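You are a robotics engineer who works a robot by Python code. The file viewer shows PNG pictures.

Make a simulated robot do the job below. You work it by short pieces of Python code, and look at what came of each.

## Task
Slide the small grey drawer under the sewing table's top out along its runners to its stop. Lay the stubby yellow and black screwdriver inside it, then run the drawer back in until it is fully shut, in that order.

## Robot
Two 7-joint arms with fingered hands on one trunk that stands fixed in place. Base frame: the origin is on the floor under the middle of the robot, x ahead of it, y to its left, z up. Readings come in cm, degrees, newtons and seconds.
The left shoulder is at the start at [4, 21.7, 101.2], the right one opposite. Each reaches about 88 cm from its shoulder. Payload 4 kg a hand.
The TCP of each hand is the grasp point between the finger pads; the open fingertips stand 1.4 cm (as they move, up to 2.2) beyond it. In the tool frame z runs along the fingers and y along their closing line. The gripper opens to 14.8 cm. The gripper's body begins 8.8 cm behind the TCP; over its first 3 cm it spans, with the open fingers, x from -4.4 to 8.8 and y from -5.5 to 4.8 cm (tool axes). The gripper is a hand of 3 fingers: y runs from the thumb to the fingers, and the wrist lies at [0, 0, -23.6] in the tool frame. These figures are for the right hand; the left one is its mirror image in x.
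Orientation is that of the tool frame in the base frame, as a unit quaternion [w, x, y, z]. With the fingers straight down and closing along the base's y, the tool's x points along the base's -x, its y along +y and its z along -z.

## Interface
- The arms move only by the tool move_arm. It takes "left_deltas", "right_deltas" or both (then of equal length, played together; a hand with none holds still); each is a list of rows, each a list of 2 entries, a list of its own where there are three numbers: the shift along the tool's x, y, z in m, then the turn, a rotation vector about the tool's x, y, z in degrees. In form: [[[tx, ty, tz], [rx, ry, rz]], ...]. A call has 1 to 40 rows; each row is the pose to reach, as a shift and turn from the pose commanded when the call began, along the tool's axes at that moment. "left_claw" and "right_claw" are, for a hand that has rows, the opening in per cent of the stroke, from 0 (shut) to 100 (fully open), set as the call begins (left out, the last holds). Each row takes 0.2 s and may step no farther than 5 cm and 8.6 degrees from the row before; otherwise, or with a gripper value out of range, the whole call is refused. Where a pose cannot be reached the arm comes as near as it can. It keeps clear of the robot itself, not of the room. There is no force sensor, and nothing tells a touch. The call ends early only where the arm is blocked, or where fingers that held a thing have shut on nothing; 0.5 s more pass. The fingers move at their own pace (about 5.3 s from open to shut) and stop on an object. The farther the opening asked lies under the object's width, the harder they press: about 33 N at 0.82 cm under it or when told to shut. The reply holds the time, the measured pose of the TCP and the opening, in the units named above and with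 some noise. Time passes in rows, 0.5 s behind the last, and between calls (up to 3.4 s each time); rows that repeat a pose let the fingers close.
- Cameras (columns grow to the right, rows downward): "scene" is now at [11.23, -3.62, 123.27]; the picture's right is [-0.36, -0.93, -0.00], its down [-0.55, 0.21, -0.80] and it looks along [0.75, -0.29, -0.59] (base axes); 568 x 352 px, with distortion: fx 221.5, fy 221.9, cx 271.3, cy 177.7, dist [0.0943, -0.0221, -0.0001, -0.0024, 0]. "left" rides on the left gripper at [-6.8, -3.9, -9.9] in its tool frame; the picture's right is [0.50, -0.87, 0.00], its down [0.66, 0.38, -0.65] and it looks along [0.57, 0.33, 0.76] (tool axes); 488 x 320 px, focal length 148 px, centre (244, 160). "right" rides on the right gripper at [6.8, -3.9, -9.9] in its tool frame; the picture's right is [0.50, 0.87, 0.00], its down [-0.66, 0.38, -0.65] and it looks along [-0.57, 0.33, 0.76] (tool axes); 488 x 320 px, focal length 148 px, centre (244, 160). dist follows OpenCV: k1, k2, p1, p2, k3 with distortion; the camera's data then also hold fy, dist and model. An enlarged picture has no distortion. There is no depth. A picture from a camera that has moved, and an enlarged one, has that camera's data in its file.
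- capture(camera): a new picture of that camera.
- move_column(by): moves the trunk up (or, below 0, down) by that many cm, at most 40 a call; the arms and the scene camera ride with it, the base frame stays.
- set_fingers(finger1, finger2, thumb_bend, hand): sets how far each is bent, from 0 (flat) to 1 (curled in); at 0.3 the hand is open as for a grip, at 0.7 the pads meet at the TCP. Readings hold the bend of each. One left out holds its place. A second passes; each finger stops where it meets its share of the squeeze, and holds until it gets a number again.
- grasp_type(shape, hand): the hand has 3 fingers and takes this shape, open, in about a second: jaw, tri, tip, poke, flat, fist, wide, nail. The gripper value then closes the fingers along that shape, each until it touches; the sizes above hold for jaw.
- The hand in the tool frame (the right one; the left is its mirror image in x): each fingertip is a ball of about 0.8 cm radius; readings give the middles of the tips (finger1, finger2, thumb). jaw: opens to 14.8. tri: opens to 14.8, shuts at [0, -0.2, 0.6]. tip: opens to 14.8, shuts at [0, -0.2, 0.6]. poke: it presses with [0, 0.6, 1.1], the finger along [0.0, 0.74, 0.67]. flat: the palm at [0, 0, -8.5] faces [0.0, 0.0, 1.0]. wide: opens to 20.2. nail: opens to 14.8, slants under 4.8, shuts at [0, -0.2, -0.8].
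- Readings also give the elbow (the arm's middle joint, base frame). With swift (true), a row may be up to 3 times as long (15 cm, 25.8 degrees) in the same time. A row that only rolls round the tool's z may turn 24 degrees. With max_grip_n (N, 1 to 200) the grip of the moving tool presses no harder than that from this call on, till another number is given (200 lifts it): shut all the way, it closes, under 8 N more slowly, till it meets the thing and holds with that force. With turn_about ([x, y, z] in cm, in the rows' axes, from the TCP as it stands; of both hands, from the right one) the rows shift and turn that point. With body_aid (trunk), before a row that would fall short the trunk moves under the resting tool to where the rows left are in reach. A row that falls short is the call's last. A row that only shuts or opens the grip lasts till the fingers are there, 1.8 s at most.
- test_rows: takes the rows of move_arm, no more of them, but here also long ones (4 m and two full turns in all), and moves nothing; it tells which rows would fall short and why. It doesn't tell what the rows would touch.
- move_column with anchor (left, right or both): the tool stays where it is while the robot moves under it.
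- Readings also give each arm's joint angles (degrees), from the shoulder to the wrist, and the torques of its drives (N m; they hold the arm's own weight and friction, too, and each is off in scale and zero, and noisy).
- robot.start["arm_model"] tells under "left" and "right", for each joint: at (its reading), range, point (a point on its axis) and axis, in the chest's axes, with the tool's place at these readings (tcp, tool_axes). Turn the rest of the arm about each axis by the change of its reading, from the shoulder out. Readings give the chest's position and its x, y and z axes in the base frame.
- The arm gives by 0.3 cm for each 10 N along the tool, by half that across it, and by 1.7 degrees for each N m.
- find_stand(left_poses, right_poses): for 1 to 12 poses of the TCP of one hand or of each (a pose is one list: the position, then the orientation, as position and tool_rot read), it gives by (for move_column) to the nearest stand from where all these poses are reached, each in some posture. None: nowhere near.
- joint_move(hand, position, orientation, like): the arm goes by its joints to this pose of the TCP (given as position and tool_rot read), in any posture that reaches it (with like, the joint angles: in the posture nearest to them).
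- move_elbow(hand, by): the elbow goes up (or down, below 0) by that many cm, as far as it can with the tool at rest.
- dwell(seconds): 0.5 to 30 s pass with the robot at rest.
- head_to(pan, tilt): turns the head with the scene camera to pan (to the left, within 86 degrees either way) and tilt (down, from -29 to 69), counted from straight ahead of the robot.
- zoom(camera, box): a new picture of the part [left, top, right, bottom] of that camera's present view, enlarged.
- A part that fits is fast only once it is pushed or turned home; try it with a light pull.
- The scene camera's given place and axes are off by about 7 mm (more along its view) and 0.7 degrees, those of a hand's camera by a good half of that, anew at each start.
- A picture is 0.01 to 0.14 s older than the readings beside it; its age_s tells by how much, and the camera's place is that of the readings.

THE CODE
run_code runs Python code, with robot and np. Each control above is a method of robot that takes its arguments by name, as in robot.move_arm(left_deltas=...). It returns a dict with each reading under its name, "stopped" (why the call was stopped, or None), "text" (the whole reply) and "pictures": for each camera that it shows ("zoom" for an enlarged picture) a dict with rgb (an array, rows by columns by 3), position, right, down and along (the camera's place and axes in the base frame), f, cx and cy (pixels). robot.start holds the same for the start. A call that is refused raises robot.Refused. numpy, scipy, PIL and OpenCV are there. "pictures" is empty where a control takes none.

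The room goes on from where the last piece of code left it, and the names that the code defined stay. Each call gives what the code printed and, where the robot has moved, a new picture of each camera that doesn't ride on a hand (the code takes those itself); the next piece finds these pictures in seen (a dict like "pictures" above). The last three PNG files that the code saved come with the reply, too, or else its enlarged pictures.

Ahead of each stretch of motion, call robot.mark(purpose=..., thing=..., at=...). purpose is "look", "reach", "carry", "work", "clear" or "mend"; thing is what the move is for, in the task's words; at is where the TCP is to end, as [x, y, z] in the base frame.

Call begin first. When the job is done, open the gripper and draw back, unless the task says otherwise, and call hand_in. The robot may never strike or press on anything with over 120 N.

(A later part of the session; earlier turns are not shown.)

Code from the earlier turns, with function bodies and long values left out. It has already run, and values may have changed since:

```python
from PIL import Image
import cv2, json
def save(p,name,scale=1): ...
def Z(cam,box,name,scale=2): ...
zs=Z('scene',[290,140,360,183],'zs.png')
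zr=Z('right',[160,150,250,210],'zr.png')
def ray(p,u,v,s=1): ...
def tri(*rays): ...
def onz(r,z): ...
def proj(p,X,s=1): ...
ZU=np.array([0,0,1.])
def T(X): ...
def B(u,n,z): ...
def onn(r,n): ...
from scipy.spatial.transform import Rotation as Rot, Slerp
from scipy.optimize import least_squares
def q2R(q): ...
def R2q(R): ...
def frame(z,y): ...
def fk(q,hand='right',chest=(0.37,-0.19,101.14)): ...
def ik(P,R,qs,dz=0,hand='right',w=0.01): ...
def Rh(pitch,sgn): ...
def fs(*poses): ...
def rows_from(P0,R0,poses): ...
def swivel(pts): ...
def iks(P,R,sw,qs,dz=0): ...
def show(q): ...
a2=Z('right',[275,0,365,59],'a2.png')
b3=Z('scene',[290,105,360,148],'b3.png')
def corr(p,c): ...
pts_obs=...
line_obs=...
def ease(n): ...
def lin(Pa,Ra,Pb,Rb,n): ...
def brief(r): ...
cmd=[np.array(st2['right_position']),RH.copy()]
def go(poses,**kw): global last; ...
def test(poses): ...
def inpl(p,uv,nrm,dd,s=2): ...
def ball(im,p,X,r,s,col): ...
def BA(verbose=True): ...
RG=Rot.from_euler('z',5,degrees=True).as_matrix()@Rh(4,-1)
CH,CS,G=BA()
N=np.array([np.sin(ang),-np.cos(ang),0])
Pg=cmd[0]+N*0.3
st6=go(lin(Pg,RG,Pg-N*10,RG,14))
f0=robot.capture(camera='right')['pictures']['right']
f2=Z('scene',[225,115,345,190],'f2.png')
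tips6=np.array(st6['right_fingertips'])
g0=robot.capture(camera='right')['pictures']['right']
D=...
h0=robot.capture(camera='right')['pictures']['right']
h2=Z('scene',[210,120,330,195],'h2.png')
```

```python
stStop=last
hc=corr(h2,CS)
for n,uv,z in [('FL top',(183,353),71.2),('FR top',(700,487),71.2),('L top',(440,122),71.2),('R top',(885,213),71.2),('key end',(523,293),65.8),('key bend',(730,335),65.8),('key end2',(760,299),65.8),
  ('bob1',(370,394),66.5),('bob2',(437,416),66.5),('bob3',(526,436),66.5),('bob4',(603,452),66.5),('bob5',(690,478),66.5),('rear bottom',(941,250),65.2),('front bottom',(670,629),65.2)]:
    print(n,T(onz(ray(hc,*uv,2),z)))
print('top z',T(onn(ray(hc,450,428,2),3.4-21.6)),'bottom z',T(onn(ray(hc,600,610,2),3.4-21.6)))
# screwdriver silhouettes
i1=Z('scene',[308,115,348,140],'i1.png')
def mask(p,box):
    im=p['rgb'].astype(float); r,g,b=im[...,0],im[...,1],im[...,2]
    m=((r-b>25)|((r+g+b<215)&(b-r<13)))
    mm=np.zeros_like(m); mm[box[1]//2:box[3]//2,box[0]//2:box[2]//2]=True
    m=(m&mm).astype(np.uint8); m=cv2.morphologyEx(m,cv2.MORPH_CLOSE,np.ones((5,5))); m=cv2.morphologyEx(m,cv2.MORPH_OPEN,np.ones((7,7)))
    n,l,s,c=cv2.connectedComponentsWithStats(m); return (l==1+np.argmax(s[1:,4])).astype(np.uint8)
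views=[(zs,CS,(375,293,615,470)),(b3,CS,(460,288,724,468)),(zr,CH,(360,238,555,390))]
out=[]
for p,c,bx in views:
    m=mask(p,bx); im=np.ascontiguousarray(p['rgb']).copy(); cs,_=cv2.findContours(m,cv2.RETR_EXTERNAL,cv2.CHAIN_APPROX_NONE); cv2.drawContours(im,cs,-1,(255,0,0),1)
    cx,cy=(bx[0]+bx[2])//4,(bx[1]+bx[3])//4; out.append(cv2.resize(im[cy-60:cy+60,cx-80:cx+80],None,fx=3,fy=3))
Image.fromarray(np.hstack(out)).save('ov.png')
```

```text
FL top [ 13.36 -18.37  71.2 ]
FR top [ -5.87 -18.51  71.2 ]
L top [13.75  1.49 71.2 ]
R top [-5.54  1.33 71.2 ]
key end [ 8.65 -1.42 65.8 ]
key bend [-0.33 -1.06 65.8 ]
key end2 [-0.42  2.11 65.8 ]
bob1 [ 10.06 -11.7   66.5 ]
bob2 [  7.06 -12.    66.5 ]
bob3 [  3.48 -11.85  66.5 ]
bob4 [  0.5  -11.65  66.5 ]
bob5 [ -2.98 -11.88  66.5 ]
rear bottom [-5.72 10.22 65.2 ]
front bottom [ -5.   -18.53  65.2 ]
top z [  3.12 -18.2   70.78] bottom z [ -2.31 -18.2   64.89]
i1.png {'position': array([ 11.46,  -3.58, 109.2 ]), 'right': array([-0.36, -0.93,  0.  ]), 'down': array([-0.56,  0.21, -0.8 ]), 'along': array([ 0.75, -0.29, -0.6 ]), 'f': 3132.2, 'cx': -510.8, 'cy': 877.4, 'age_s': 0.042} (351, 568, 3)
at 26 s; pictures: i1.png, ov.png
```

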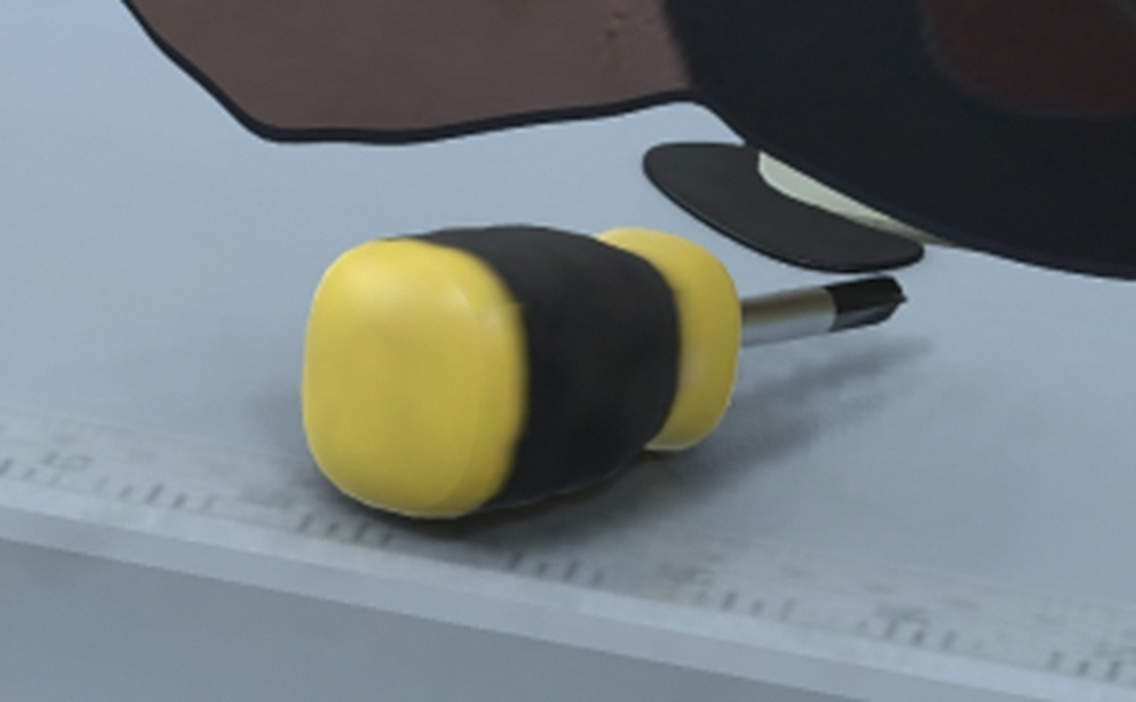

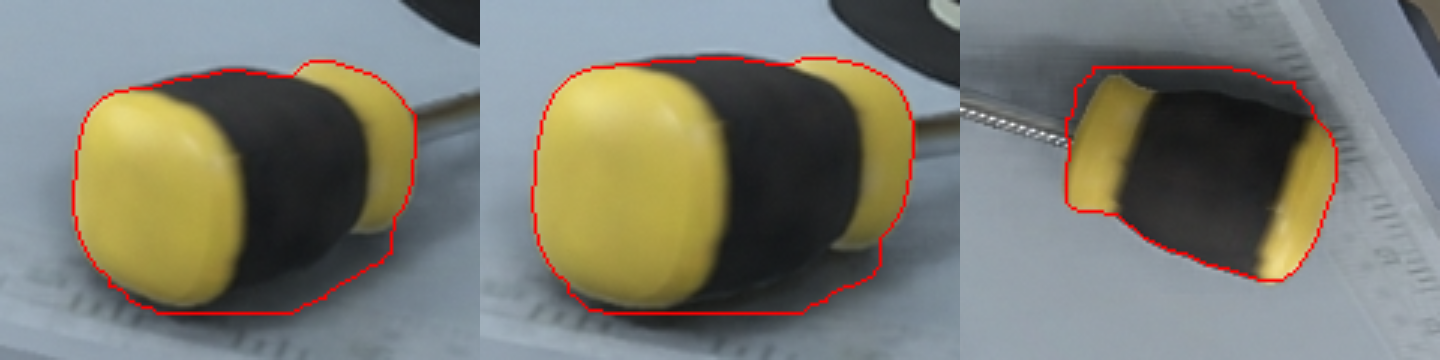

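```python
sil=[(zs,CS,[(383,385),(388,345),(405,323),(450,311),(490,305),(527,308),(548,299),(585,312),(608,335),(611,375),(603,405),(580,415),(545,435),(490,453),(455,464),(420,456),(392,430)]),
(b3,CS,[(467,385),(473,335),(497,307),(540,298),(590,293),(635,299),(660,295),(700,308),(719,335),(719,385),(703,417),(675,423),(630,446),(580,456),(545,463),(505,456),(475,430)]),
(zr,CH,[(402,244),(427,254),(470,257),(528,270),(546,290),(545,320),(530,357),(505,382),(460,371),(425,357),(398,337),(372,334),(366,315),(372,285),(386,254)]),
(a2,CH,[(452,250),(470,300),(520,338),(570,347),(630,322),(720,228),(765,160),(779,100),(775,20),(458,170),(480,85)])]
sr=[ray(corr(p,c),u,v,2) for p,c,L in sil for u,v in L]
def sdR(x): return Rot.from_euler('ZYX',x[3:6],degrees=True).as_matrix()
SS=np.array([0,.06,.16,.3,.45,.6,.76,.9,1.0])
def imp(x,Pw):
    q=(Pw-x[:3])@sdR(x); L=x[6]; e=x[7]
    rr=(np.abs(q[:,1])**e+np.abs(q[:,2])**e)**(1/e)
    return np.maximum(rr-np.interp(q[:,0],SS*L,x[8:]),np.maximum(-q[:,0],q[:,0]-L))
c0=np.array([71,-46,77.2]); r0_=np.array([1.0,1.5,1.7,1.7,1.7,1.55,1.2,1.35,1.15])
def f(x):
    res=[]
    for o,d in sr:
        t=(c0-o)@d+np.linspace(-5,5,401); res.append(imp(x,o+t[:,None]*d).min()/0.05)
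    for k in('tip','blk'): res+=list(((G[k]-x[:3])@sdR(x))[1:]/0.08)
    return np.r_[res,(x[8:]-r0_)/0.3,(x[7]-3)/1,x[5]/10]
fit=least_squares(f,np.r_[70.2,-43.5,77.5,-74,6,0,5.5,3,r0_],diff_step=1e-4); SD=fit.x
print(SD,np.sqrt(np.mean(fit.fun**2)))
sa=sdR(SD)[:,0]; print('axis',sa,'len',(G['tip']-SD[:3])@sa)
for s in (0,1,2,2.5,3,4,5): print(s,SD[:3]+sa*s,T(SD[:3]+sa*s))
print('presser foot',T(onz(ray(corr(b3,CS),1078,190,2),75.9)))
j1=Z('scene',[320,10,560,160],'j1.png')
```

```text
[ 71.24 -43.6   77.3  -80.43   6.14  -6.61   5.11   2.86   0.87   1.22
   1.63   1.62   1.49   1.54   1.19   1.28   1.28] 1.1712828439051692
axis [ 0.17 -0.98 -0.11] len 9.435781068614766
0 [ 71.24 -43.6   77.3 ] [-10.49   1.6   77.3 ]
1 [ 71.41 -44.58  77.2 ] [-11.06   2.42  77.2 ]
2 [ 71.57 -45.56  77.09] [-11.63   3.23  77.09]
2.5 [ 71.66 -46.05  77.04] [-11.91   3.64  77.04]
3 [ 71.74 -46.54  76.98] [-12.2    4.05  76.98]
4 [ 71.9  -47.52  76.88] [-12.77   4.86  76.88]
5 [ 72.07 -48.5   76.77] [-13.34   5.68  76.77]
presser foot [-19.78  21.53  75.9 ]
j1.png {'position': array([ 11.46,  -3.58, 109.2 ]), 'right': array([-0.36, -0.93,  0.  ]), 'down': array([-0.56,  0.21, -0.8 ]), 'along': array([ 0.75, -0.29, -0.6 ]), 'f': 540.6, 'cx': -99.0, 'cy': 390.6, 'age_s': 0.042} (351, 568, 3)
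at 26 s; pictures: j1.png
```

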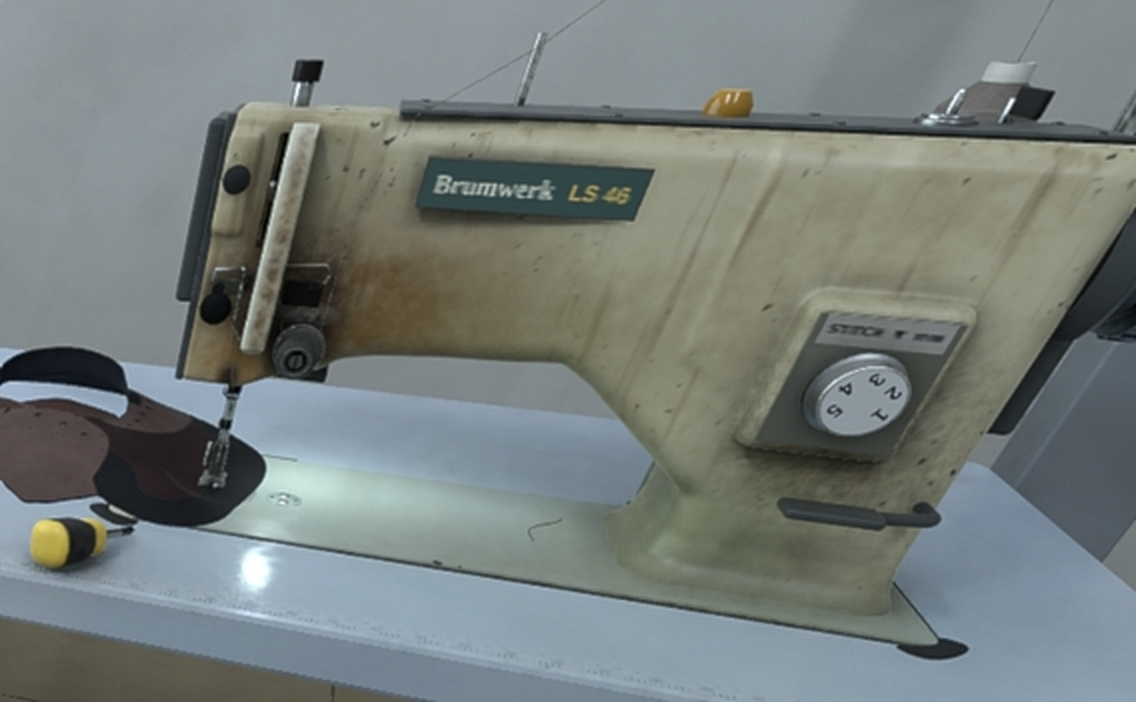

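```python
from scipy.interpolate import CubicSpline, PchipInterpolator
def RAP(az,p):
    a=np.radians(az);p=np.radians(p); h=np.array([np.cos(a),np.sin(a),0]); return frame(h*np.cos(p)-ZU*np.sin(p),-ZU*np.cos(p)-h*np.sin(p))
def surf(x):
    s=np.linspace(0,x[6],60); th=np.linspace(0,2*np.pi,120,endpoint=False); e=x[7]
    k=(np.abs(np.cos(th))**e+np.abs(np.sin(th))**e)**(-1/e); P=[]
    rr=np.interp(s,[0,.15,.4,.8,1.5,2.4,3.0,3.5,3.9,4.5,5.1],[.8,1.1,1.4,1.6,1.6,1.56,1.5,1.33,1.19,1.27,1.28])
    for si,ri in list(zip(s,rr))+[(0,r) for r in np.linspace(0,.8,9)]: P.append(np.c_[np.full_like(th,si),ri*k*np.cos(th),ri*k*np.sin(th)])
    return np.vstack(P)@sdR(x).T+x[:3]
dirs=np.array([[.866,.5,0],[-.866,.5,0],[0,-1,0]])
def contacts(C,R,S,ro=3.8):
    out=[]
    for d in dirs:
        for r in np.arange(6,0.5,-0.02):
            X=C+R@d*r; dd=np.linalg.norm(S-X,axis=1); i=dd.argmin()
            if dd[i]<0.82: break
        nrm=(S[i]-X)/dd[i]; out.append((round(r,2),round(np.degrees(np.arccos(nrm@-(R@d)))),round(np.degrees(np.arcsin(nrm@R[:,2]))),round((C+R@d*ro)[2],2)))
    return out
S=surf(SD); Rs=RAP(-20.4,65); ah=np.array([sa[0],sa[1],0]);ah/=np.linalg.norm(ah); ph=np.cross(ZU,ah)
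for s in (1.7,2.0):
  for o in (0,0.2,0.4):
    for z in (77.2,):
        C=SD[:3]+sa*s+ph*o; C[2]=z; print(s,o,z,[tuple(map(float,c)) for c in contacts(C,Rs,S)])
def spline(wps,n):
    w=np.array(wps,float); d=np.linalg.norm(np.diff(w[:,:3],axis=0),axis=1)+0.2*np.linalg.norm(np.diff(w[:,3:],axis=0),axis=1)
    t=np.r_[0,np.cumsum(d)]; cs=PchipInterpolator(t,w)
    v=np.minimum(1,np.minimum(np.arange(1,n+1),np.arange(n,0,-1))/ (0.25*n+.5)); s=np.cumsum(v)/v.sum()
    return [(B(*x[:3]),RAP(*x[3:])) for x in cs(s*t[-1])]
def steps(poses,start=None):
    pp=[tuple(start or cmd)]+poses
    return max(np.linalg.norm(a[0]-b[0]) for a,b in zip(pp,pp[1:])),max(np.degrees(Rot.from_matrix(a[1].T@b[1]).magnitude()) for a,b in zip(pp,pp[1:]))
Lt=np.array(last['left_position'])+np.array(last['left_fingertips'])@q2R(last['left_tool_rot']).T
def report(poses,r=3.8):
    for P,R in poses:
        tp=[T(P+R@(d*r+[0,0,.6])) for d in dirs]; w=P-R[:,2]*23.6
        print(T(P),'f1',tp[0].round(1),'f2',tp[1].round(1),'wrist',w.round(0),'toL',min(np.linalg.norm(w-np.r_[t[:2],max(t[2],w[2])]) for t in Lt).round(1))
azG=np.degrees(np.arctan2(RG[1,2],RG[0,2])); print(azG,np.abs(RAP(azG,4)-RG).max())
Cs=SD[:3]+sa*1.85+ph*0.2; Cs[2]=77.2; Ps=Cs-Rs[:,2]*0.6; Pp=Ps-Rs[:,2]*6
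A=Pg-N*22.0
p1=spline([[*T(A),azG,4],[3.9,-23.6,67.2,azG+1,4.5],[0.5,-24,74.5,-33,12],[-7.5,-14,82,-24,33],[*T(Pp),-20.4,65]],22)
print(steps(p1)); report(p1); test(p1+[(Ps,Rs)])
```

```text
1.7 0 77.2 [(2.8, 21.0, 14.0, 76.4), (2.64, 16.0, 15.0, 76.4), (2.68, 18.0, 7.0, 78.81)]
1.7 0.2 77.2 [(3.0, 16.0, 14.0, 76.4), (2.64, 22.0, 21.0, 76.4), (2.5, 17.0, 0.0, 78.81)]
1.7 0.4 77.2 [(3.18, 13.0, 11.0, 76.4), (2.64, 16.0, 16.0, 76.4), (2.32, 17.0, -1.0, 78.81)]
2.0 0 77.2 [(2.7, 17.0, 14.0, 76.4), (2.96, 18.0, 17.0, 76.4), (2.64, 16.0, 3.0, 78.81)]
2.0 0.2 77.2 [(2.9, 15.0, 11.0, 76.4), (2.96, 17.0, 16.0, 76.4), (2.46, 16.0, 1.0, 78.81)]
2.0 0.4 77.2 [(3.08, 15.0, 13.0, 76.4), (2.94, 13.0, 12.0, 76.4), (2.26, 15.0, 0.0, 78.81)]
-40.148873780520475 1.1102230246251565e-16
(np.float64(3.219438490608159), np.float64(4.80321595128628))
[  4.12 -21.19  66.88] f1 [  0.9 -20.4  64.9] f2 [  7.4 -21.   64.9] wrist [48. -2. 69.] toL 22.0
[  4.06 -22.47  66.97] f1 [  0.8 -21.7  65. ] f2 [  7.4 -22.3  65. ] wrist [47. -1. 69.] toL 22.0
[  3.91 -23.59  67.19] f1 [  0.7 -22.8  65.2] f2 [  7.2 -23.5  65.2] wrist [46. -1. 69.] toL 21.3
[  3.51 -23.76  68.04] f1 [  0.3 -22.9  66.1] f2 [  6.8 -23.8  66.1] wrist [45. -1. 70.] toL 20.2
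[  2.63 -23.9   70.17] f1 [ -0.6 -23.   68.2] f2 [  5.9 -24.1  68.2] wrist [44. -2. 73.] toL 17.6
[  1.3  -23.99  73.1 ] f1 [ -1.9 -23.1  71.1] f2 [  4.6 -24.4  71.1] wrist [43. -4. 77.] toL 14.6
[  0.05 -23.93  75.12] f1 [ -3.1 -23.   73.1] f2 [  3.3 -24.5  73.1] wrist [41. -6. 80.] toL 12.2
[ -1.29 -23.13  76.79] f1 [ -4.5 -22.2  74.8] f2 [  1.9 -23.9  74.8] wrist [41. -8. 83.] toL 10.2
[ -2.73 -21.63  78.36] f1 [ -5.9 -20.8  76.4] f2 [  0.4 -22.6  76.4] wrist [ 41. -11.  86.] toL 9.0
[ -4.19 -19.67  79.76] f1 [ -7.4 -18.8  77.8] f2 [ -1.1 -20.9  77.8] wrist [ 41. -14.  89.] toL 9.4
[ -5.58 -17.48  80.9 ] f1 [ -8.8 -16.7  78.9] f2 [ -2.6 -18.9  78.9] wrist [ 42. -17.  91.] toL 11.1
[ -6.81 -15.31  81.7 ] f1 [-10.  -14.5  79.8] f2 [ -3.9 -16.9  79.8] wrist [ 44. -20.  94.] toL 13.2
[ -7.83 -13.36  82.1 ] f1 [-11.1 -12.7  80.2] f2 [ -5.  -15.1  80.2] wrist [ 45. -23.  95.] toL 15.4
[ -8.75 -11.42  82.39] f1 [-12.1 -10.8  80.5] f2 [ -6.  -13.3  80.5] wrist [ 46. -26.  97.] toL 17.6
[-9.62 -9.39 82.63] f1 [-13.   -8.9  80.8] f2 [ -6.9 -11.5  80.8] wrist [ 48. -29.  99.] toL 20.2
[-10.42  -7.28  82.84] f1 [-13.8  -6.9  81.1] f2 [-7.8 -9.5 81.1] wrist [ 50. -31. 100.] toL 22.9
[-11.15  -5.1   83.  ] f1 [-14.6  -4.8  81.4] f2 [-8.6 -7.5 81.4] wrist [ 53. -34. 102.] toL 25.9
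[-11.69  -3.22  83.1 ] f1 [-15.2  -3.   81.5] f2 [-9.2 -5.7 81.5] wrist [ 55. -36. 103.] toL 28.5
[-12.08  -1.67  83.15] f1 [-15.6  -1.5  81.7] f2 [-9.7 -4.3 81.7] wrist [ 57. -38. 104.] toL 30.7
[-12.33  -0.5   83.17] f1 [-15.9  -0.4  81.8] f2 [-9.9 -3.2 81.8] wrist [ 58. -40. 104.] toL 32.4
[-12.49   0.3   83.18] f1 [-16.1   0.4  81.8] f2 [-10.1  -2.4  81.8] wrist [ 59. -40. 104.] toL 33.6
[-12.56   0.7   83.18] f1 [-16.2   0.8  81.8] f2 [-10.2  -2.   81.8] wrist [ 60. -41. 105.] toL 34.2
every row is in reach
right fingertips at the last pose, as now bent (base frame): [[71.6, -45.6, 77.4], [71.9, -44.7, 77.4], [72.5, -45.5, 77.8]]
at 26 s; pictures: scene
```

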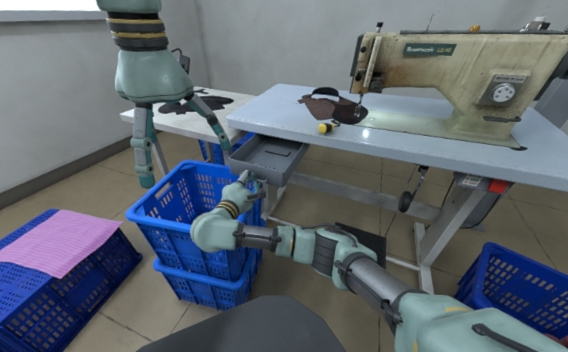

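```python
Cs=SD[:3]+sa*1.85+ph*0.0; Cs[2]=77.2; Ps=Cs-Rs[:,2]*0.6; Pp=Ps-Rs[:,2]*5.5
p1=spline([[*T(A),azG,4],[3.9,-23.6,67.2,azG+1,4],[-1,-23.6,73.6,-31,6],[-9,-14,79.8,-22,20],[*T(Pp),-20.4,65]],22)
print(steps(p1)); report(p1)
Rp=RAP(-45.5,65); Pl=B(4,-5.8,66.95)-Rp[:,2]*0.6
test(p1+[(Ps,Rs),(Ps+[-1,0,4],Rs),(Pl+[0,0,13],Rp),(Pl,Rp)])
for P,R in[(Pp,Rs),(Ps,Rs),(Ps+[-1,0,4],Rs),(Pl+[0,0,13],Rp),(Pl,Rp)]: print(np.linalg.norm(P-R[:,2]*23.6-[4,-21.6,87.1]))
```

```text
(np.float64(3.2916102669333442), np.float64(6.468456519103928))
[  4.12 -21.21  66.88] f1 [  0.9 -20.4  64.9] f2 [  7.4 -21.1  64.9] wrist [48. -2. 69.] toL 22.0
[  4.06 -22.53  66.97] f1 [  0.8 -21.7  65. ] f2 [  7.4 -22.4  65. ] wrist [47. -1. 69.] toL 22.0
[  3.91 -23.6   67.19] f1 [  0.7 -22.8  65.3] f2 [  7.2 -23.5  65.3] wrist [46. -1. 69.] toL 21.5
[  3.35 -23.6   68.  ] f1 [  0.1 -22.7  66.1] f2 [  6.7 -23.6  66.1] wrist [45. -1. 70.] toL 20.7
[  1.96 -23.6   69.94] f1 [ -1.2 -22.6  68. ] f2 [  5.3 -23.7  68. ] wrist [43. -3. 72.] toL 19.1
[ -0.05 -23.6   72.55] f1 [ -3.2 -22.4  70.6] f2 [  3.2 -23.9  70.6] wrist [41. -6. 75.] toL 16.9
[ -1.75 -23.47  74.3 ] f1 [ -4.8 -22.2  72.3] f2 [  1.5 -24.   72.3] wrist [40. -8. 77.] toL 15.7
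[ -3.45 -22.38  75.75] f1 [ -6.5 -21.1  73.8] f2 [ -0.2 -23.1  73.8] wrist [ 39. -11.  79.] toL 14.7
[ -5.18 -20.52  77.07] f1 [ -8.2 -19.2  75.1] f2 [ -2.  -21.4  75.1] wrist [ 39. -14.  81.] toL 14.3
[ -6.79 -18.23  78.22] f1 [ -9.8 -16.9  76.2] f2 [ -3.7 -19.3  76.2] wrist [ 39. -18.  84.] toL 14.7
[ -8.13 -15.87  79.16] f1 [-11.2 -14.6  77.2] f2 [ -5.1 -17.1  77.2] wrist [ 40. -21.  86.] toL 15.8
[ -9.08 -13.81  79.86] f1 [-12.1 -12.6  77.9] f2 [ -6.1 -15.2  77.9] wrist [ 41. -23.  88.] toL 17.0
[ -9.81 -11.94  80.45] f1 [-12.9 -10.8  78.5] f2 [ -6.9 -13.5  78.5] wrist [ 42. -26.  90.] toL 18.4
[-10.5  -10.04  81.  ] f1 [-13.7  -9.1  79.1] f2 [ -7.7 -11.8  79.1] wrist [ 44. -28.  92.] toL 20.0
[-11.13  -8.13  81.51] f1 [-14.4  -7.3  79.6] f2 [ -8.4 -10.   79.6] wrist [ 46. -30.  95.] toL 21.9
[-11.68  -6.19  81.96] f1 [-15.   -5.5  80.1] f2 [-9.  -8.3 80.1] wrist [ 48. -32.  97.] toL 24.0
[-12.13  -4.23  82.32] f1 [-15.5  -3.7  80.6] f2 [-9.6 -6.5 80.6] wrist [ 51. -35.  99.] toL 26.5
[-12.4   -2.58  82.54] f1 [-15.9  -2.2  80.9] f2 [-9.9 -5.  80.9] wrist [ 53. -37. 101.] toL 28.8
[-12.55  -1.24  82.66] f1 [-16.1  -1.   81.1] f2 [-10.1  -3.8  81.1] wrist [ 56. -39. 103.] toL 30.9
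[-12.61  -0.24  82.71] f1 [-16.2  -0.1  81.3] f2 [-10.2  -2.9  81.3] wrist [ 58. -40. 103.] toL 32.5
[-12.63   0.44  82.73] f1 [-16.2   0.5  81.3] f2 [-10.3  -2.3  81.3] wrist [ 59. -41. 104.] toL 33.7
[-12.64   0.78  82.73] f1 [-16.2   0.8  81.4] f2 [-10.3  -1.9  81.4] wrist [ 60. -41. 104.] toL 34.3
right hand would fall short: row 25, 26 (row 25: the arm is stretched; short by 5.1 cm and 8.0 degrees; no clear posture reaches the last pose from here; it does with the tool turned by [-1.0, -14.0, 4.0] degrees about the base axes; with body_aid the robot looks for a place from which the rows are in reach)
right fingertips at the last pose, as now bent (base frame): [[76.1, -28.3, 67.1], [76.8, -27.5, 67.1], [77.0, -28.6, 67.5]]
61.4746300408903
62.564236539690064
62.54294116205371
66.87765718627067
65.24777521970293
at 26 s; pictures: scene
```

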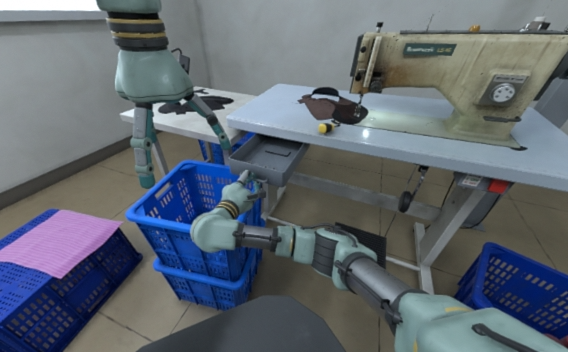

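```python
robot.mark(purpose='clear',thing='the small grey drawer (its handle)',at=[float(x) for x in A])
st7=go([(A,RG)]*7,right_claw=41)
print(st7['right_fingertips'])
k1=Z('right',[150,50,340,230],'k1.png')
```

```text
stopped: None | t 27.5
pos [66.11, -17.31, 66.86] T [  4.27 -20.74  66.86] rot [0.287, -0.309, 0.664, -0.618] w 6.07 bend [0.53, 0.54, 0.53] tips [[3.4, 1.96, 0.55], [-3.26, 1.92, 0.56], [-0.03, -3.91, 0.62]]
q [55.5, 12.4, -71.3, 86.6, 96.5, 136.2, 33.1] tau [20.52, -0.49, 3.38, 2.27, -1.15, -0.66, -0.15] elbow [34.5, -26.95, 67.22] chest [0.42, 0.07, 86.93]
err [-0.03  0.24 -0.01] [-0.13 -0.01 -0.05]
[[3.4, 1.96, 0.55], [-3.26, 1.92, 0.56], [-0.03, -3.91, 0.62]]
k1.png {'position': array([ 54.35, -16.44,  71.51]), 'right': array([-0.37, -0.34, -0.86]), 'down': array([-0.1 ,  0.94, -0.33]), 'along': array([ 0.92, -0.04, -0.38]), 'f': 262.6, 'cx': 242.2, 'cy': 195.6, 'age_s': 0.053} (320, 488, 3)
at 28 s; pictures: scene, k1.png
```

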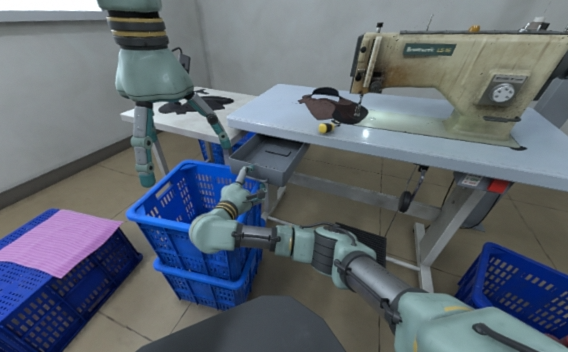

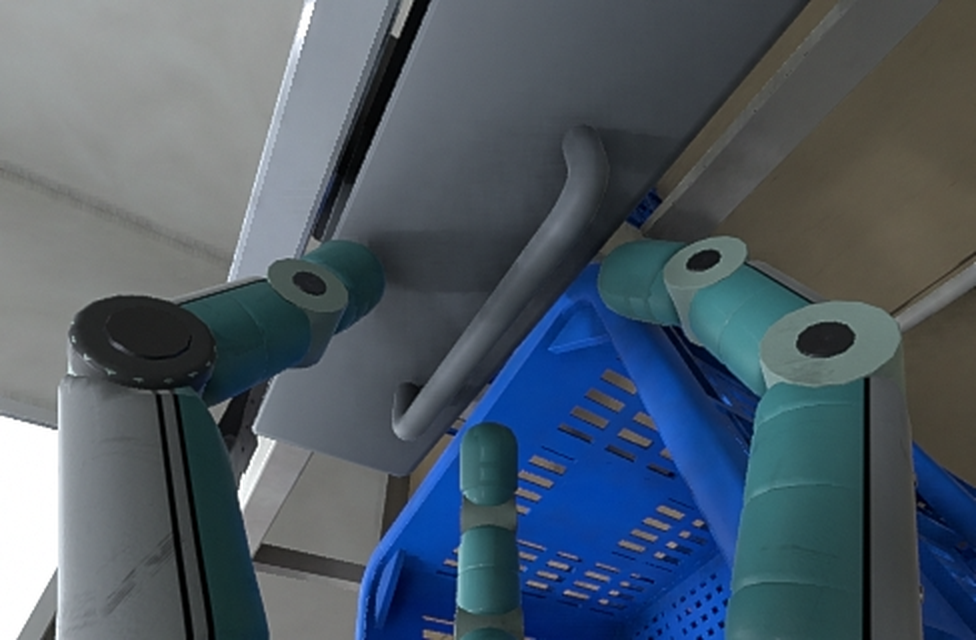

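```python
p1=spline([[*T(A),azG,4],[3.9,-23.9,67.2,azG+1,4],[-1,-23.9,73.6,-31,6],[-9,-14,79.8,-22,20],[*T(Pp),-20.4,65]],23)
robot.mark(purpose='reach',thing='the stubby yellow and black screwdriver',at=[float(x) for x in Ps])
st8=go(p1)
m0=robot.capture(camera='right')['pictures']['right']; save(m0,'m0.png',2)
m1=Z('right',[170,30,320,200],'m1.png')
m2=Z('scene',[225,85,385,185],'m2.png')
```

```text
stopped: None | t 32.7
pos [69.29, -44.5, 82.71] T [-12.52   0.88  82.71] rot [0.124, -0.557, 0.802, -0.176] w 6.07 bend [0.53, 0.54, 0.53] tips [[3.4, 1.96, 0.55], [-3.26, 1.92, 0.56], [0.03, -3.77, 0.55]]
q [86.1, 24.3, -12.6, 48.5, 141.9, 138.9, -44.9] tau [23.27, 0.51, 0.51, 3.85, -0.18, -0.28, -0.05] elbow [37.69, -35.97, 87.47] chest [0.43, -0.21, 86.75]
err [ 0.16  0.01 -0.02] [-0.13 -0.15  0.07]
m1.png {'position': array([ 66.27, -50.56,  93.38]), 'right': array([-0.91, -0.19, -0.36]), 'down': array([-0.35,  0.83,  0.44]), 'along': array([ 0.22,  0.53, -0.82]), 'f': 278.0, 'cx': 242.1, 'cy': 244.7, 'age_s': 0.029} (320, 488, 3)
m2.png {'position': array([ 11.32,  -3.53, 109.  ]), 'right': array([-0.36, -0.93,  0.  ]), 'down': array([-0.56,  0.21, -0.8 ]), 'along': array([ 0.75, -0.29, -0.6 ]), 'f': 790.5, 'cx': 166.9, 'cy': 324.9, 'age_s': 0.049} (351, 568, 3)
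at 33 s; pictures: scene, m0.png, m1.png, m2.png
```

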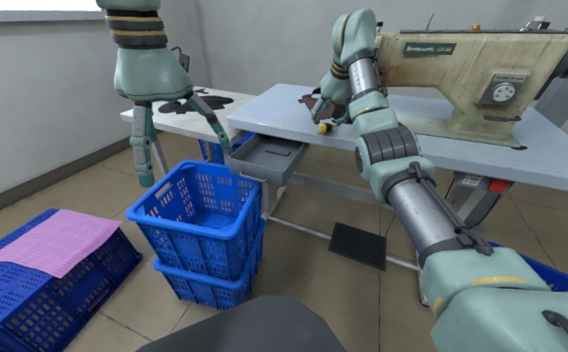

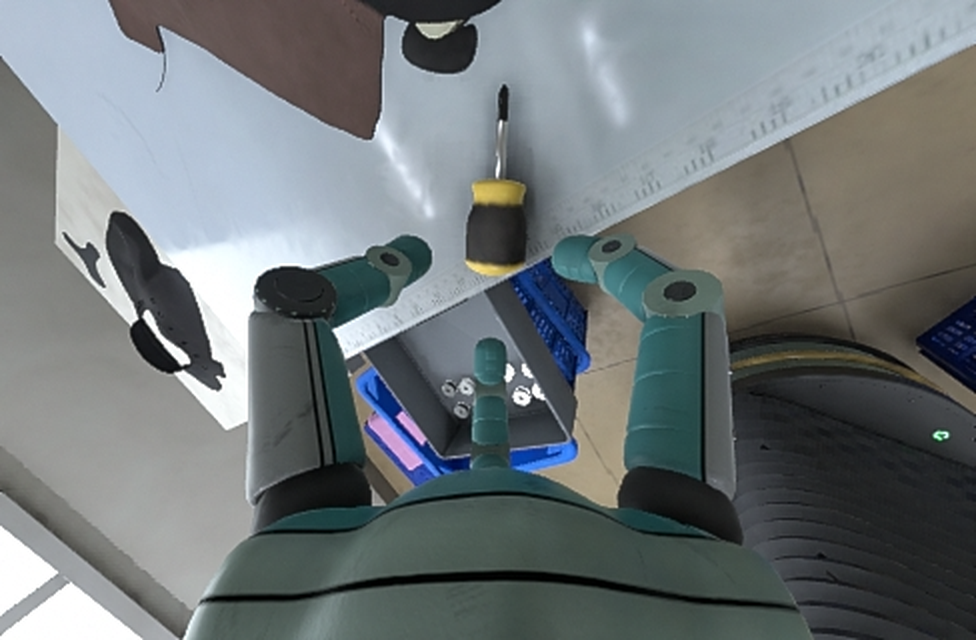

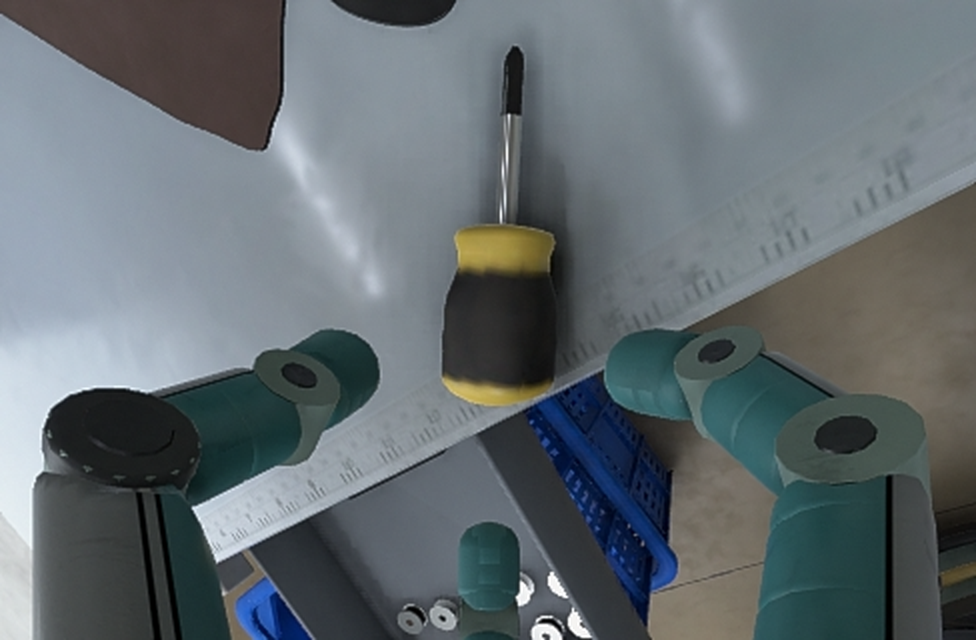

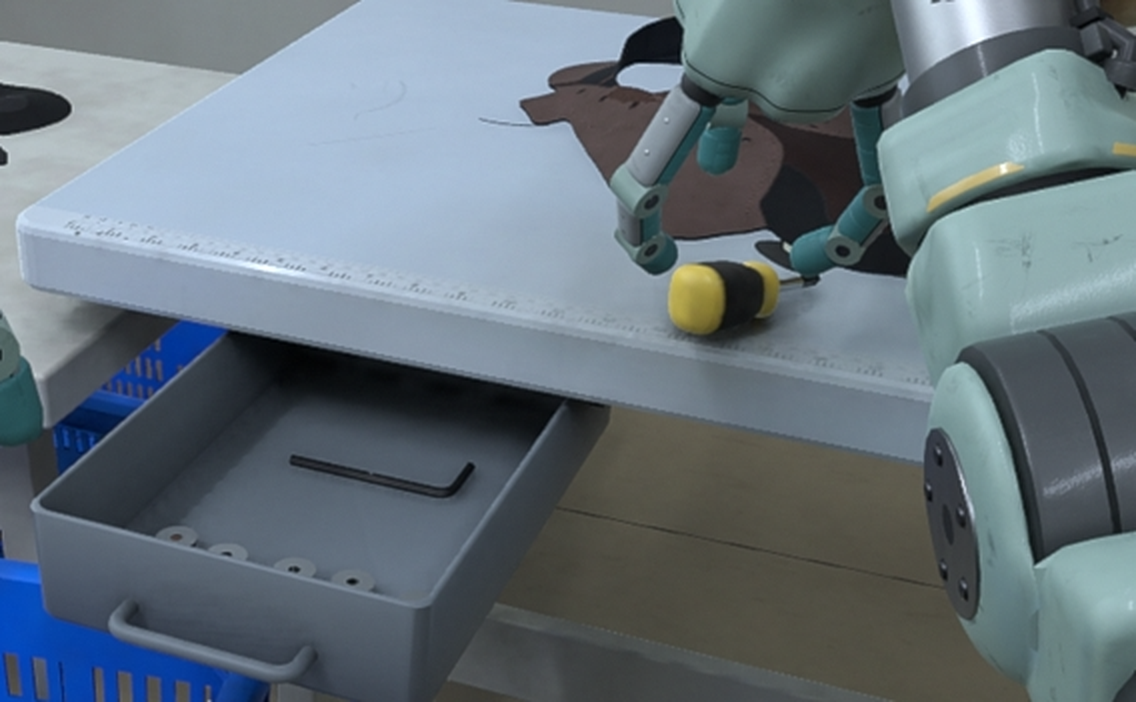

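```python
pts_obs['tip'].append(('h',m1,514,46)); pts_obs['blk'].append(('h',m1,512,114)); pts_obs['le1'].append(('h',m1,262,149)); pts_obs['le2'].append(('h',m0,384,15))
line_obs['top']+=[('h',m1,975,181),('h',m1,218,563)]
CH,CS,G=BA()
sil.append((m1,CH,[(455,238),(458,262),(447,300),(442,345),(443,380),(462,400),(497,406),(533,400),(553,383),(557,345),(556,300),(550,265),(555,240),(530,226),(480,225)]))
sr=[ray(corr(p,CH if p in (zr,a2,m1) else CS),u,v,2) if False else ray(corr(p,CH if any(p is q for q in (zr,a2,m1)) else CS),u,v,2) for p,c,L in sil for u,v in L]
fit=least_squares(f,SD,diff_step=1e-4); SD=fit.x; print(SD,np.sqrt(np.mean(fit.fun**2)))
sa=sdR(SD)[:,0]; S=surf(SD); ah=np.array([sa[0],sa[1],0]);ah/=np.linalg.norm(ah); ph=np.cross(ZU,ah); print('lowest',S[:,2].min())
print('old',Cs,[tuple(map(float,c)) for c in contacts(Cs,Rs,S)])
for s in (1.7,1.9):
  for o in (0,0.15):
    C=SD[:3]+sa*s+ph*o; C[2]=77.2; print(s,o,C,[tuple(map(float,c)) for c in contacts(C,Rs,S)])
m3=Z('right',[170,130,300,235],'m3.png')
m4=Z('scene',[300,85,370,145],'m4.png')
im=cv2.resize(np.ascontiguousarray(m4['rgb']),None,fx=2,fy=2,interpolation=cv2.INTER_CUBIC)
for t in st8['right_fingertips']: ball(im,corr(m4,CS),np.array(st8['right_position'])+q2R(st8['right_tool_rot'])@np.array(t),0.85,2,(255,255,0))
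Image.fromarray(im).save('m4.png')
```

```text
hand [ 0.02  0.31 -0.49  0.34 -0.01  0.24] scene [-0.25  0.07  0.37 -0.07 -0.22  0.14] ang 44.35 0.17 rms 0.72
rR [ 79.37 -37.66  67.37] [-0.53  3.07 67.37] [0.18 0.14 0.12]
rL [ 85.78 -31.38  67.37] [ 8.44  3.08 67.37] [0.18 0.07 0.1 ]
le1 [ 81.41 -48.88  75.72] [-6.94 12.5  75.72] [0.11 0.08 0.12]
le2 [ 80.2  -54.85  75.85] [-11.98  15.91  75.85] [0.11 0.1  0.13]
tip [ 72.61 -52.83  76.4 ] [-15.99   9.15  76.4 ] [0.11 0.09 0.16]
blk [ 72.21 -51.37  76.64] [-15.24   7.82  76.64] [0.11 0.08 0.15]
c1 [ 81.49 -25.85  56.2 ] [ 9.26 -3.87 56.2 ] [0.82 0.37 0.85]
c2 [55.5  -7.57 57.37] [  3.53 -35.12  57.37] [0.46 0.42 0.71]
bar [ 1.12 67.42] [0.12 0.08]
top [ 0.31 75.23] [0.05 0.06]
low [ 0.51 71.84] [0.12 0.07]
[ 70.78 -43.7   77.48 -79.24   6.88 -16.87   4.99   2.78   1.11   1.37
   1.7    1.64   1.56   1.56   1.21   1.34   1.28] 1.0758529067613651
lowest 75.54971984292902
old [ 71.55 -45.41  77.2 ] [(3.18, 9.0, 5.0, 76.4), (2.76, 8.0, 1.0, 76.4), (2.34, 18.0, 0.0, 78.81)]
1.7 0 [ 71.1  -45.36  77.2 ] [(2.8, 22.0, 14.0, 76.4), (2.66, 12.0, 12.0, 76.4), (2.76, 20.0, 3.0, 78.81)]
1.7 0.15 [ 71.24 -45.33  77.2 ] [(2.96, 16.0, 10.0, 76.4), (2.66, 11.0, 11.0, 76.4), (2.64, 18.0, 3.0, 78.81)]
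1.9 0 [ 71.13 -45.55  77.2 ] [(2.74, 9.0, 6.0, 76.4), (2.86, 9.0, 9.0, 76.4), (2.74, 19.0, 4.0, 78.81)]
1.9 0.15 [ 71.28 -45.52  77.2 ] [(2.9, 11.0, 9.0, 76.4), (2.86, 8.0, 7.0, 76.4), (2.6, 17.0, 4.0, 78.81)]
m3.png {'position': array([ 66.27, -50.56,  93.38]), 'right': array([-0.91, -0.19, -0.36]), 'down': array([-0.35,  0.83,  0.44]), 'along': array([ 0.22,  0.53, -0.82]), 'f': 450.1, 'cx': 271.4, 'cy': 91.4, 'age_s': 0.029} (320, 488, 3)
m4.png {'position': array([ 11.32,  -3.53, 109.  ]), 'right': array([-0.36, -0.93,  0.  ]), 'down': array([-0.56,  0.21, -0.8 ]), 'along': array([ 0.75, -0.29, -0.6 ]), 'f': 1318.8, 'cx': -89.8, 'cy': 542.1, 'age_s': 0.049} (351, 568, 3)
at 33 s; pictures: m3.png, m4.png
```

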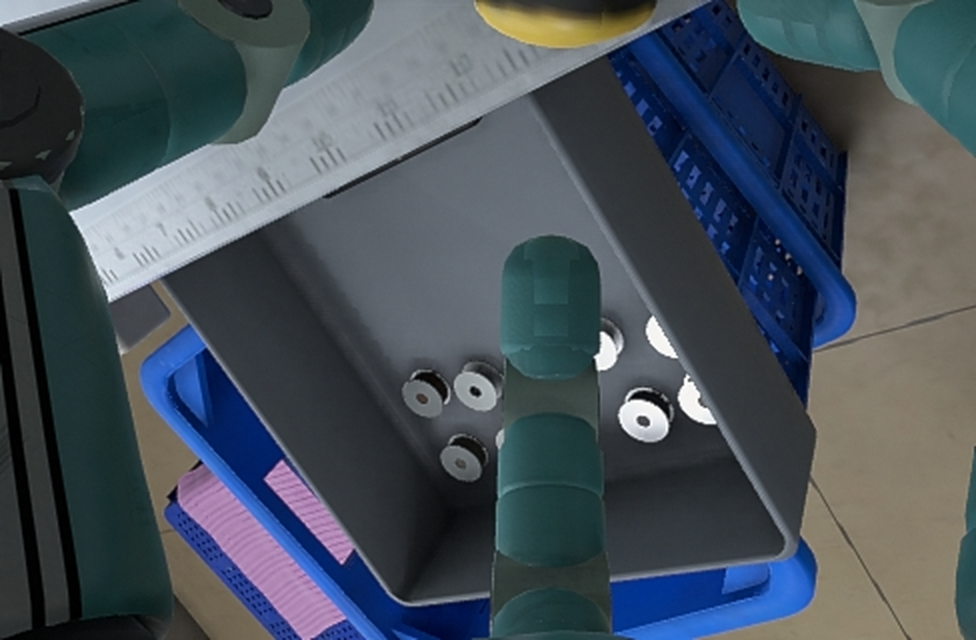

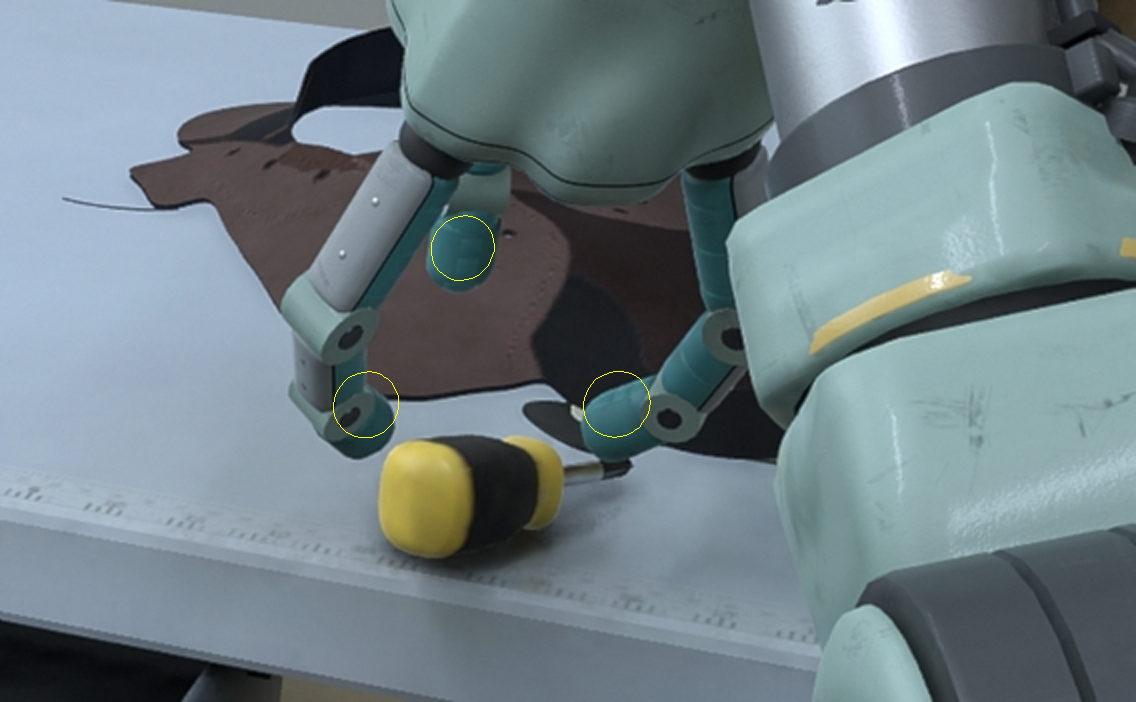

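```python
P8=np.array(st8['right_position']);R8=q2R(st8['right_tool_rot']); tips8=[P8+R8@np.array(t) for t in st8['right_fingertips']]
def calib(p,c0,uvs,Xs,sg):
    def g(c): return np.r_[(c-c0)/sg,np.concatenate([np.cross(X-o,d)/0.07 for X,(o,d) in zip(Xs,[ray(corr(p,c),*uv,2) for uv in uvs])])]
    r=least_squares(g,c0); print(r.x,np.abs(r.fun[6:]).max()*0.07); return r.x
CS8=calib(m4,CS,[(614,427),(361,425),(459,258)],tips8,np.array([.4,.4,.4,.1,.1,.1]))
CH8=calib(m1,np.array([0,.31,-.3,.25,0,.1]),[(648,371),(489,553),(338,371)],tips8,np.array([.15,.15,.15,.1,.1,.1]))
hm=corr(m1,CH8); sm=corr(m4,CS8)
G8={'tip':tri(ray(hm,514,46,2),ray(sm,633,466,2)),'blk':tri(ray(hm,512,114,2),ray(sm,603,470,2)),'le2':tri(ray(corr(m0,CH8),384,15,2),ray(sm,540,383,2))}
for k in G8: print(k,G8[k],G8[k][0]-G[k])
sr8=[ray(hm,u,v,2) for u,v in sil[-1][2]]+[ray(sm,u,v,2) for u,v in [(378,500),(384,462),(402,442),(440,436),(470,434),(520,435),(550,447),(563,475),(559,512),(535,530),(500,542),(435,558),(400,549),(383,530)]]
def g(dx):
    x=SD.copy(); x[:3]+=dx
    return np.array([imp(x,o+((c0-o)@d+np.linspace(-5,5,401))[:,None]*d).min() for o,d in sr8])
r=least_squares(g,np.ones(3)*.01,diff_step=1e-2); print('shift',r.x,np.sqrt(np.mean(r.fun**2))); dS=r.x
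print('bobbins',[ (T(X),e) for X,e in [tri(ray(corr(m3,CH8),424,399,2),ray(corr(m2,CS8),177,537,2)),tri(ray(corr(m3,CH8),476,390,2),ray(corr(m2,CS8),228,553,2))]])
print('rim FL,FR',T(tri(ray(corr(m3,CH8),403,602,2),ray(corr(m2,CS8),35,505,2))[0]),T(tri(ray(corr(m3,CH8),791,554,2),ray(corr(m2,CS8),424,605,2))[0]))
```

```text
[-0.1  -0.46  0.63 -0.06 -0.21  0.13] 0.14836379267860167
[-0.12  0.1  -0.24  0.27 -0.01  0.09] 0.050423511851712795
tip (array([ 72.56, -52.76,  76.9 ]), [0.08, 0.08]) [-0.05  0.07  0.5 ]
blk (array([ 72.17, -51.36,  77.17]), [0.1, 0.1]) [-0.04  0.01  0.53]
le2 (array([ 79.92, -54.6 ,  76.43]), [0.05, 0.05]) [-0.28  0.24  0.57]
shift [ 0.05 -0.15  0.44] 0.05827970770355914
bobbins [(array([  9.82, -11.15,  66.61]), [0.18, 0.18]), (array([  6.84, -11.42,  66.64]), [0.17, 0.17])]
rim FL,FR [ 13.07 -17.93  71.37] [ -5.71 -17.82  71.41]
at 33 s; pictures: none, as the robot has not moved
```

```python
SD8=SD.copy(); SD8[:3]+=dS
Cs=SD8[:3]+sa*1.8+ph*0.03; Cs[2]=77.72; Ps=Cs-Rs[:,2]*0.58
print(Cs,[tuple(map(float,c)) for c in contacts(Cs,Rs,surf(SD8))])
robot.mark(purpose='reach',thing='the stubby yellow and black screwdriver',at=[float(x) for x in Ps])
st9=go(lin(*cmd,Ps-[0.06,0,0],Rs,7))
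n1=Z('right',[170,30,320,200],'n1.png')
n4=Z('scene',[300,95,370,145],'n4.png')
```

```text
[ 71.2  -45.6   77.72] [(2.82, 16.0, 11.0, 76.92), (2.76, 16.0, 16.0, 76.92), (2.68, 16.0, 6.0, 79.33)]
stopped: None | t 34.4
pos [70.99, -45.4, 78.28] T [-11.93   2.71  78.28] rot [0.123, -0.556, 0.803, -0.177] w 6.07 bend [0.54, 0.54, 0.53] tips [[3.35, 1.92, 0.6], [-3.26, 1.92, 0.56], [0.03, -3.77, 0.55]]
q [83.5, 21.4, -3.8, 43.2, 140.7, 127.2, -41.7] tau [23.59, -0.08, 0.38, 3.29, 0.2, -0.28, -0.11] elbow [38.08, -34.9, 85.63] chest [0.47, -0.07, 86.7]
err [0.08 0.12 0.03] [-0.11  0.04  0.19]
n1.png {'position': array([ 67.98, -51.66,  89.02]), 'right': array([-0.91, -0.19, -0.37]), 'down': array([-0.35,  0.83,  0.43]), 'along': array([ 0.22,  0.52, -0.82]), 'f': 278.0, 'cx': 242.1, 'cy': 244.7, 'age_s': 0.044} (320, 488, 3)
n4.png {'position': array([ 11.26,  -3.5 , 108.77]), 'right': array([-0.36, -0.93,  0.  ]), 'down': array([-0.55,  0.21, -0.8 ]), 'along': array([ 0.75, -0.29, -0.59]), 'f': 1576.0, 'cx': -162.8, 'cy': 579.4, 'age_s': 0.029} (351, 568, 3)
at 34 s; pictures: scene, n1.png, n4.png
```

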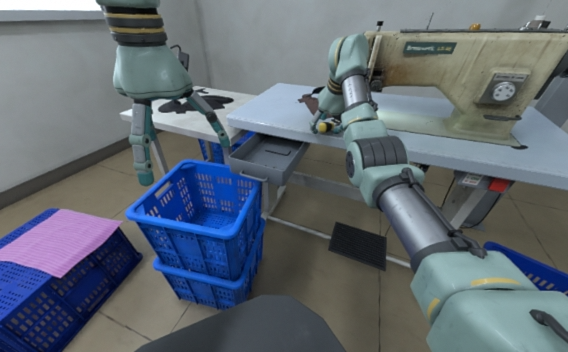

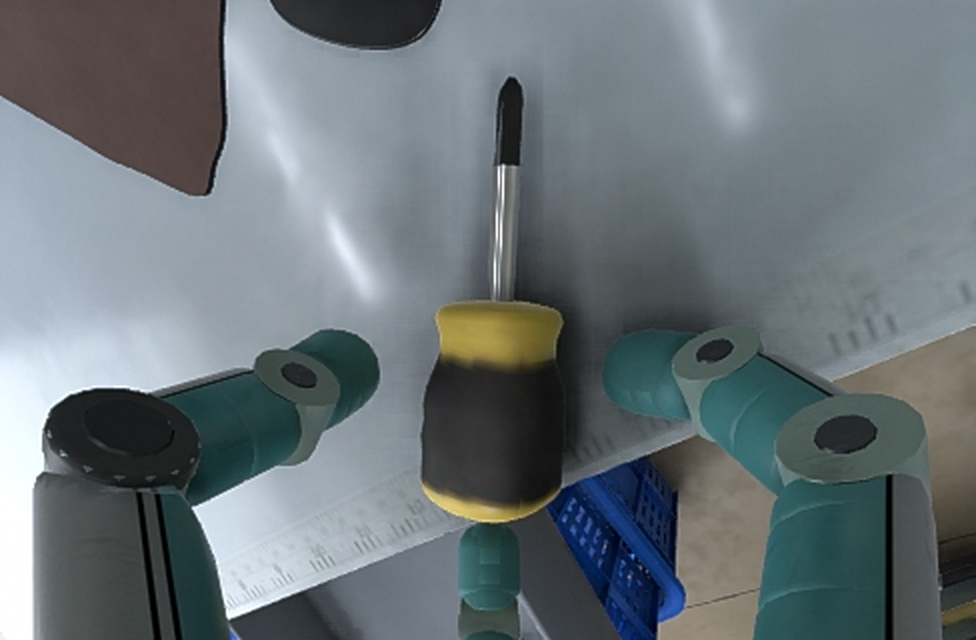

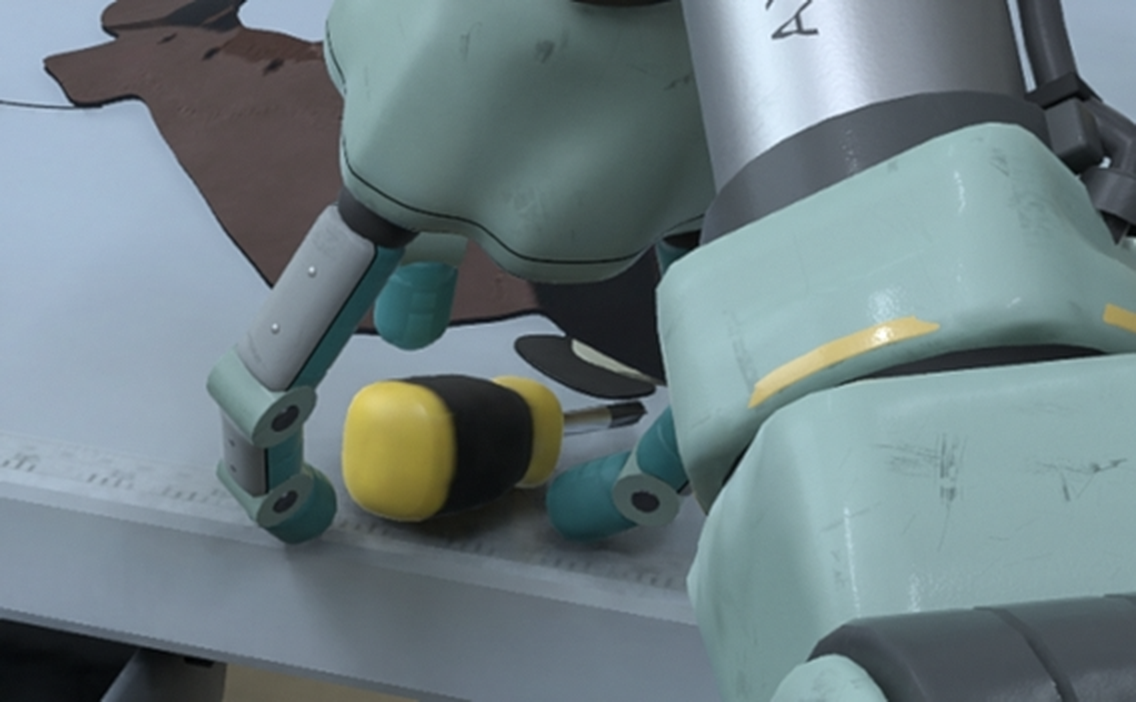

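```python
robot.mark(purpose='reach',thing='the stubby yellow and black screwdriver',at=[float(x) for x in cmd[0]])
st10=go([tuple(cmd)],right_claw=0,max_grip_n=12)
o1=Z('right',[170,30,320,200],'o1.png')
o4=Z('scene',[300,95,370,145],'o4.png')
```

```text
stopped: None | t 36.9
pos [70.94, -45.5, 78.1] T [-12.04   2.75  78.1 ] rot [0.124, -0.556, 0.803, -0.177] w 3.58 bend [0.6, 0.61, 0.61] tips [[2.29, 1.39, 0.63], [-2.1, 1.25, 0.54], [-0.02, -2.39, 0.6]]
q [83.1, 21.5, -3.8, 43.9, 140.7, 127.6, -41.8] tau [25.0, 1.09, 0.12, 4.32, -0.04, -0.3, -0.16] elbow [38.33, -34.7, 85.95] chest [0.56, -0.05, 86.75]
err [ 0.03  0.02 -0.15] [-0.05 -0.05  0.21]
o1.png {'position': array([ 68.  , -51.62,  88.93]), 'right': array([-0.91, -0.19, -0.37]), 'down': array([-0.35,  0.83,  0.44]), 'along': array([ 0.22,  0.53, -0.82]), 'f': 278.0, 'cx': 242.1, 'cy': 244.7, 'age_s': 0.023} (320, 488, 3)
o4.png {'position': array([ 11.33,  -3.54, 108.76]), 'right': array([-0.36, -0.93,  0.  ]), 'down': array([-0.56,  0.21, -0.8 ]), 'along': array([ 0.75, -0.29, -0.6 ]), 'f': 1576.0, 'cx': -162.8, 'cy': 579.4, 'age_s': 0.043} (351, 568, 3)
at 37 s; pictures: scene, o1.png, o4.png
```

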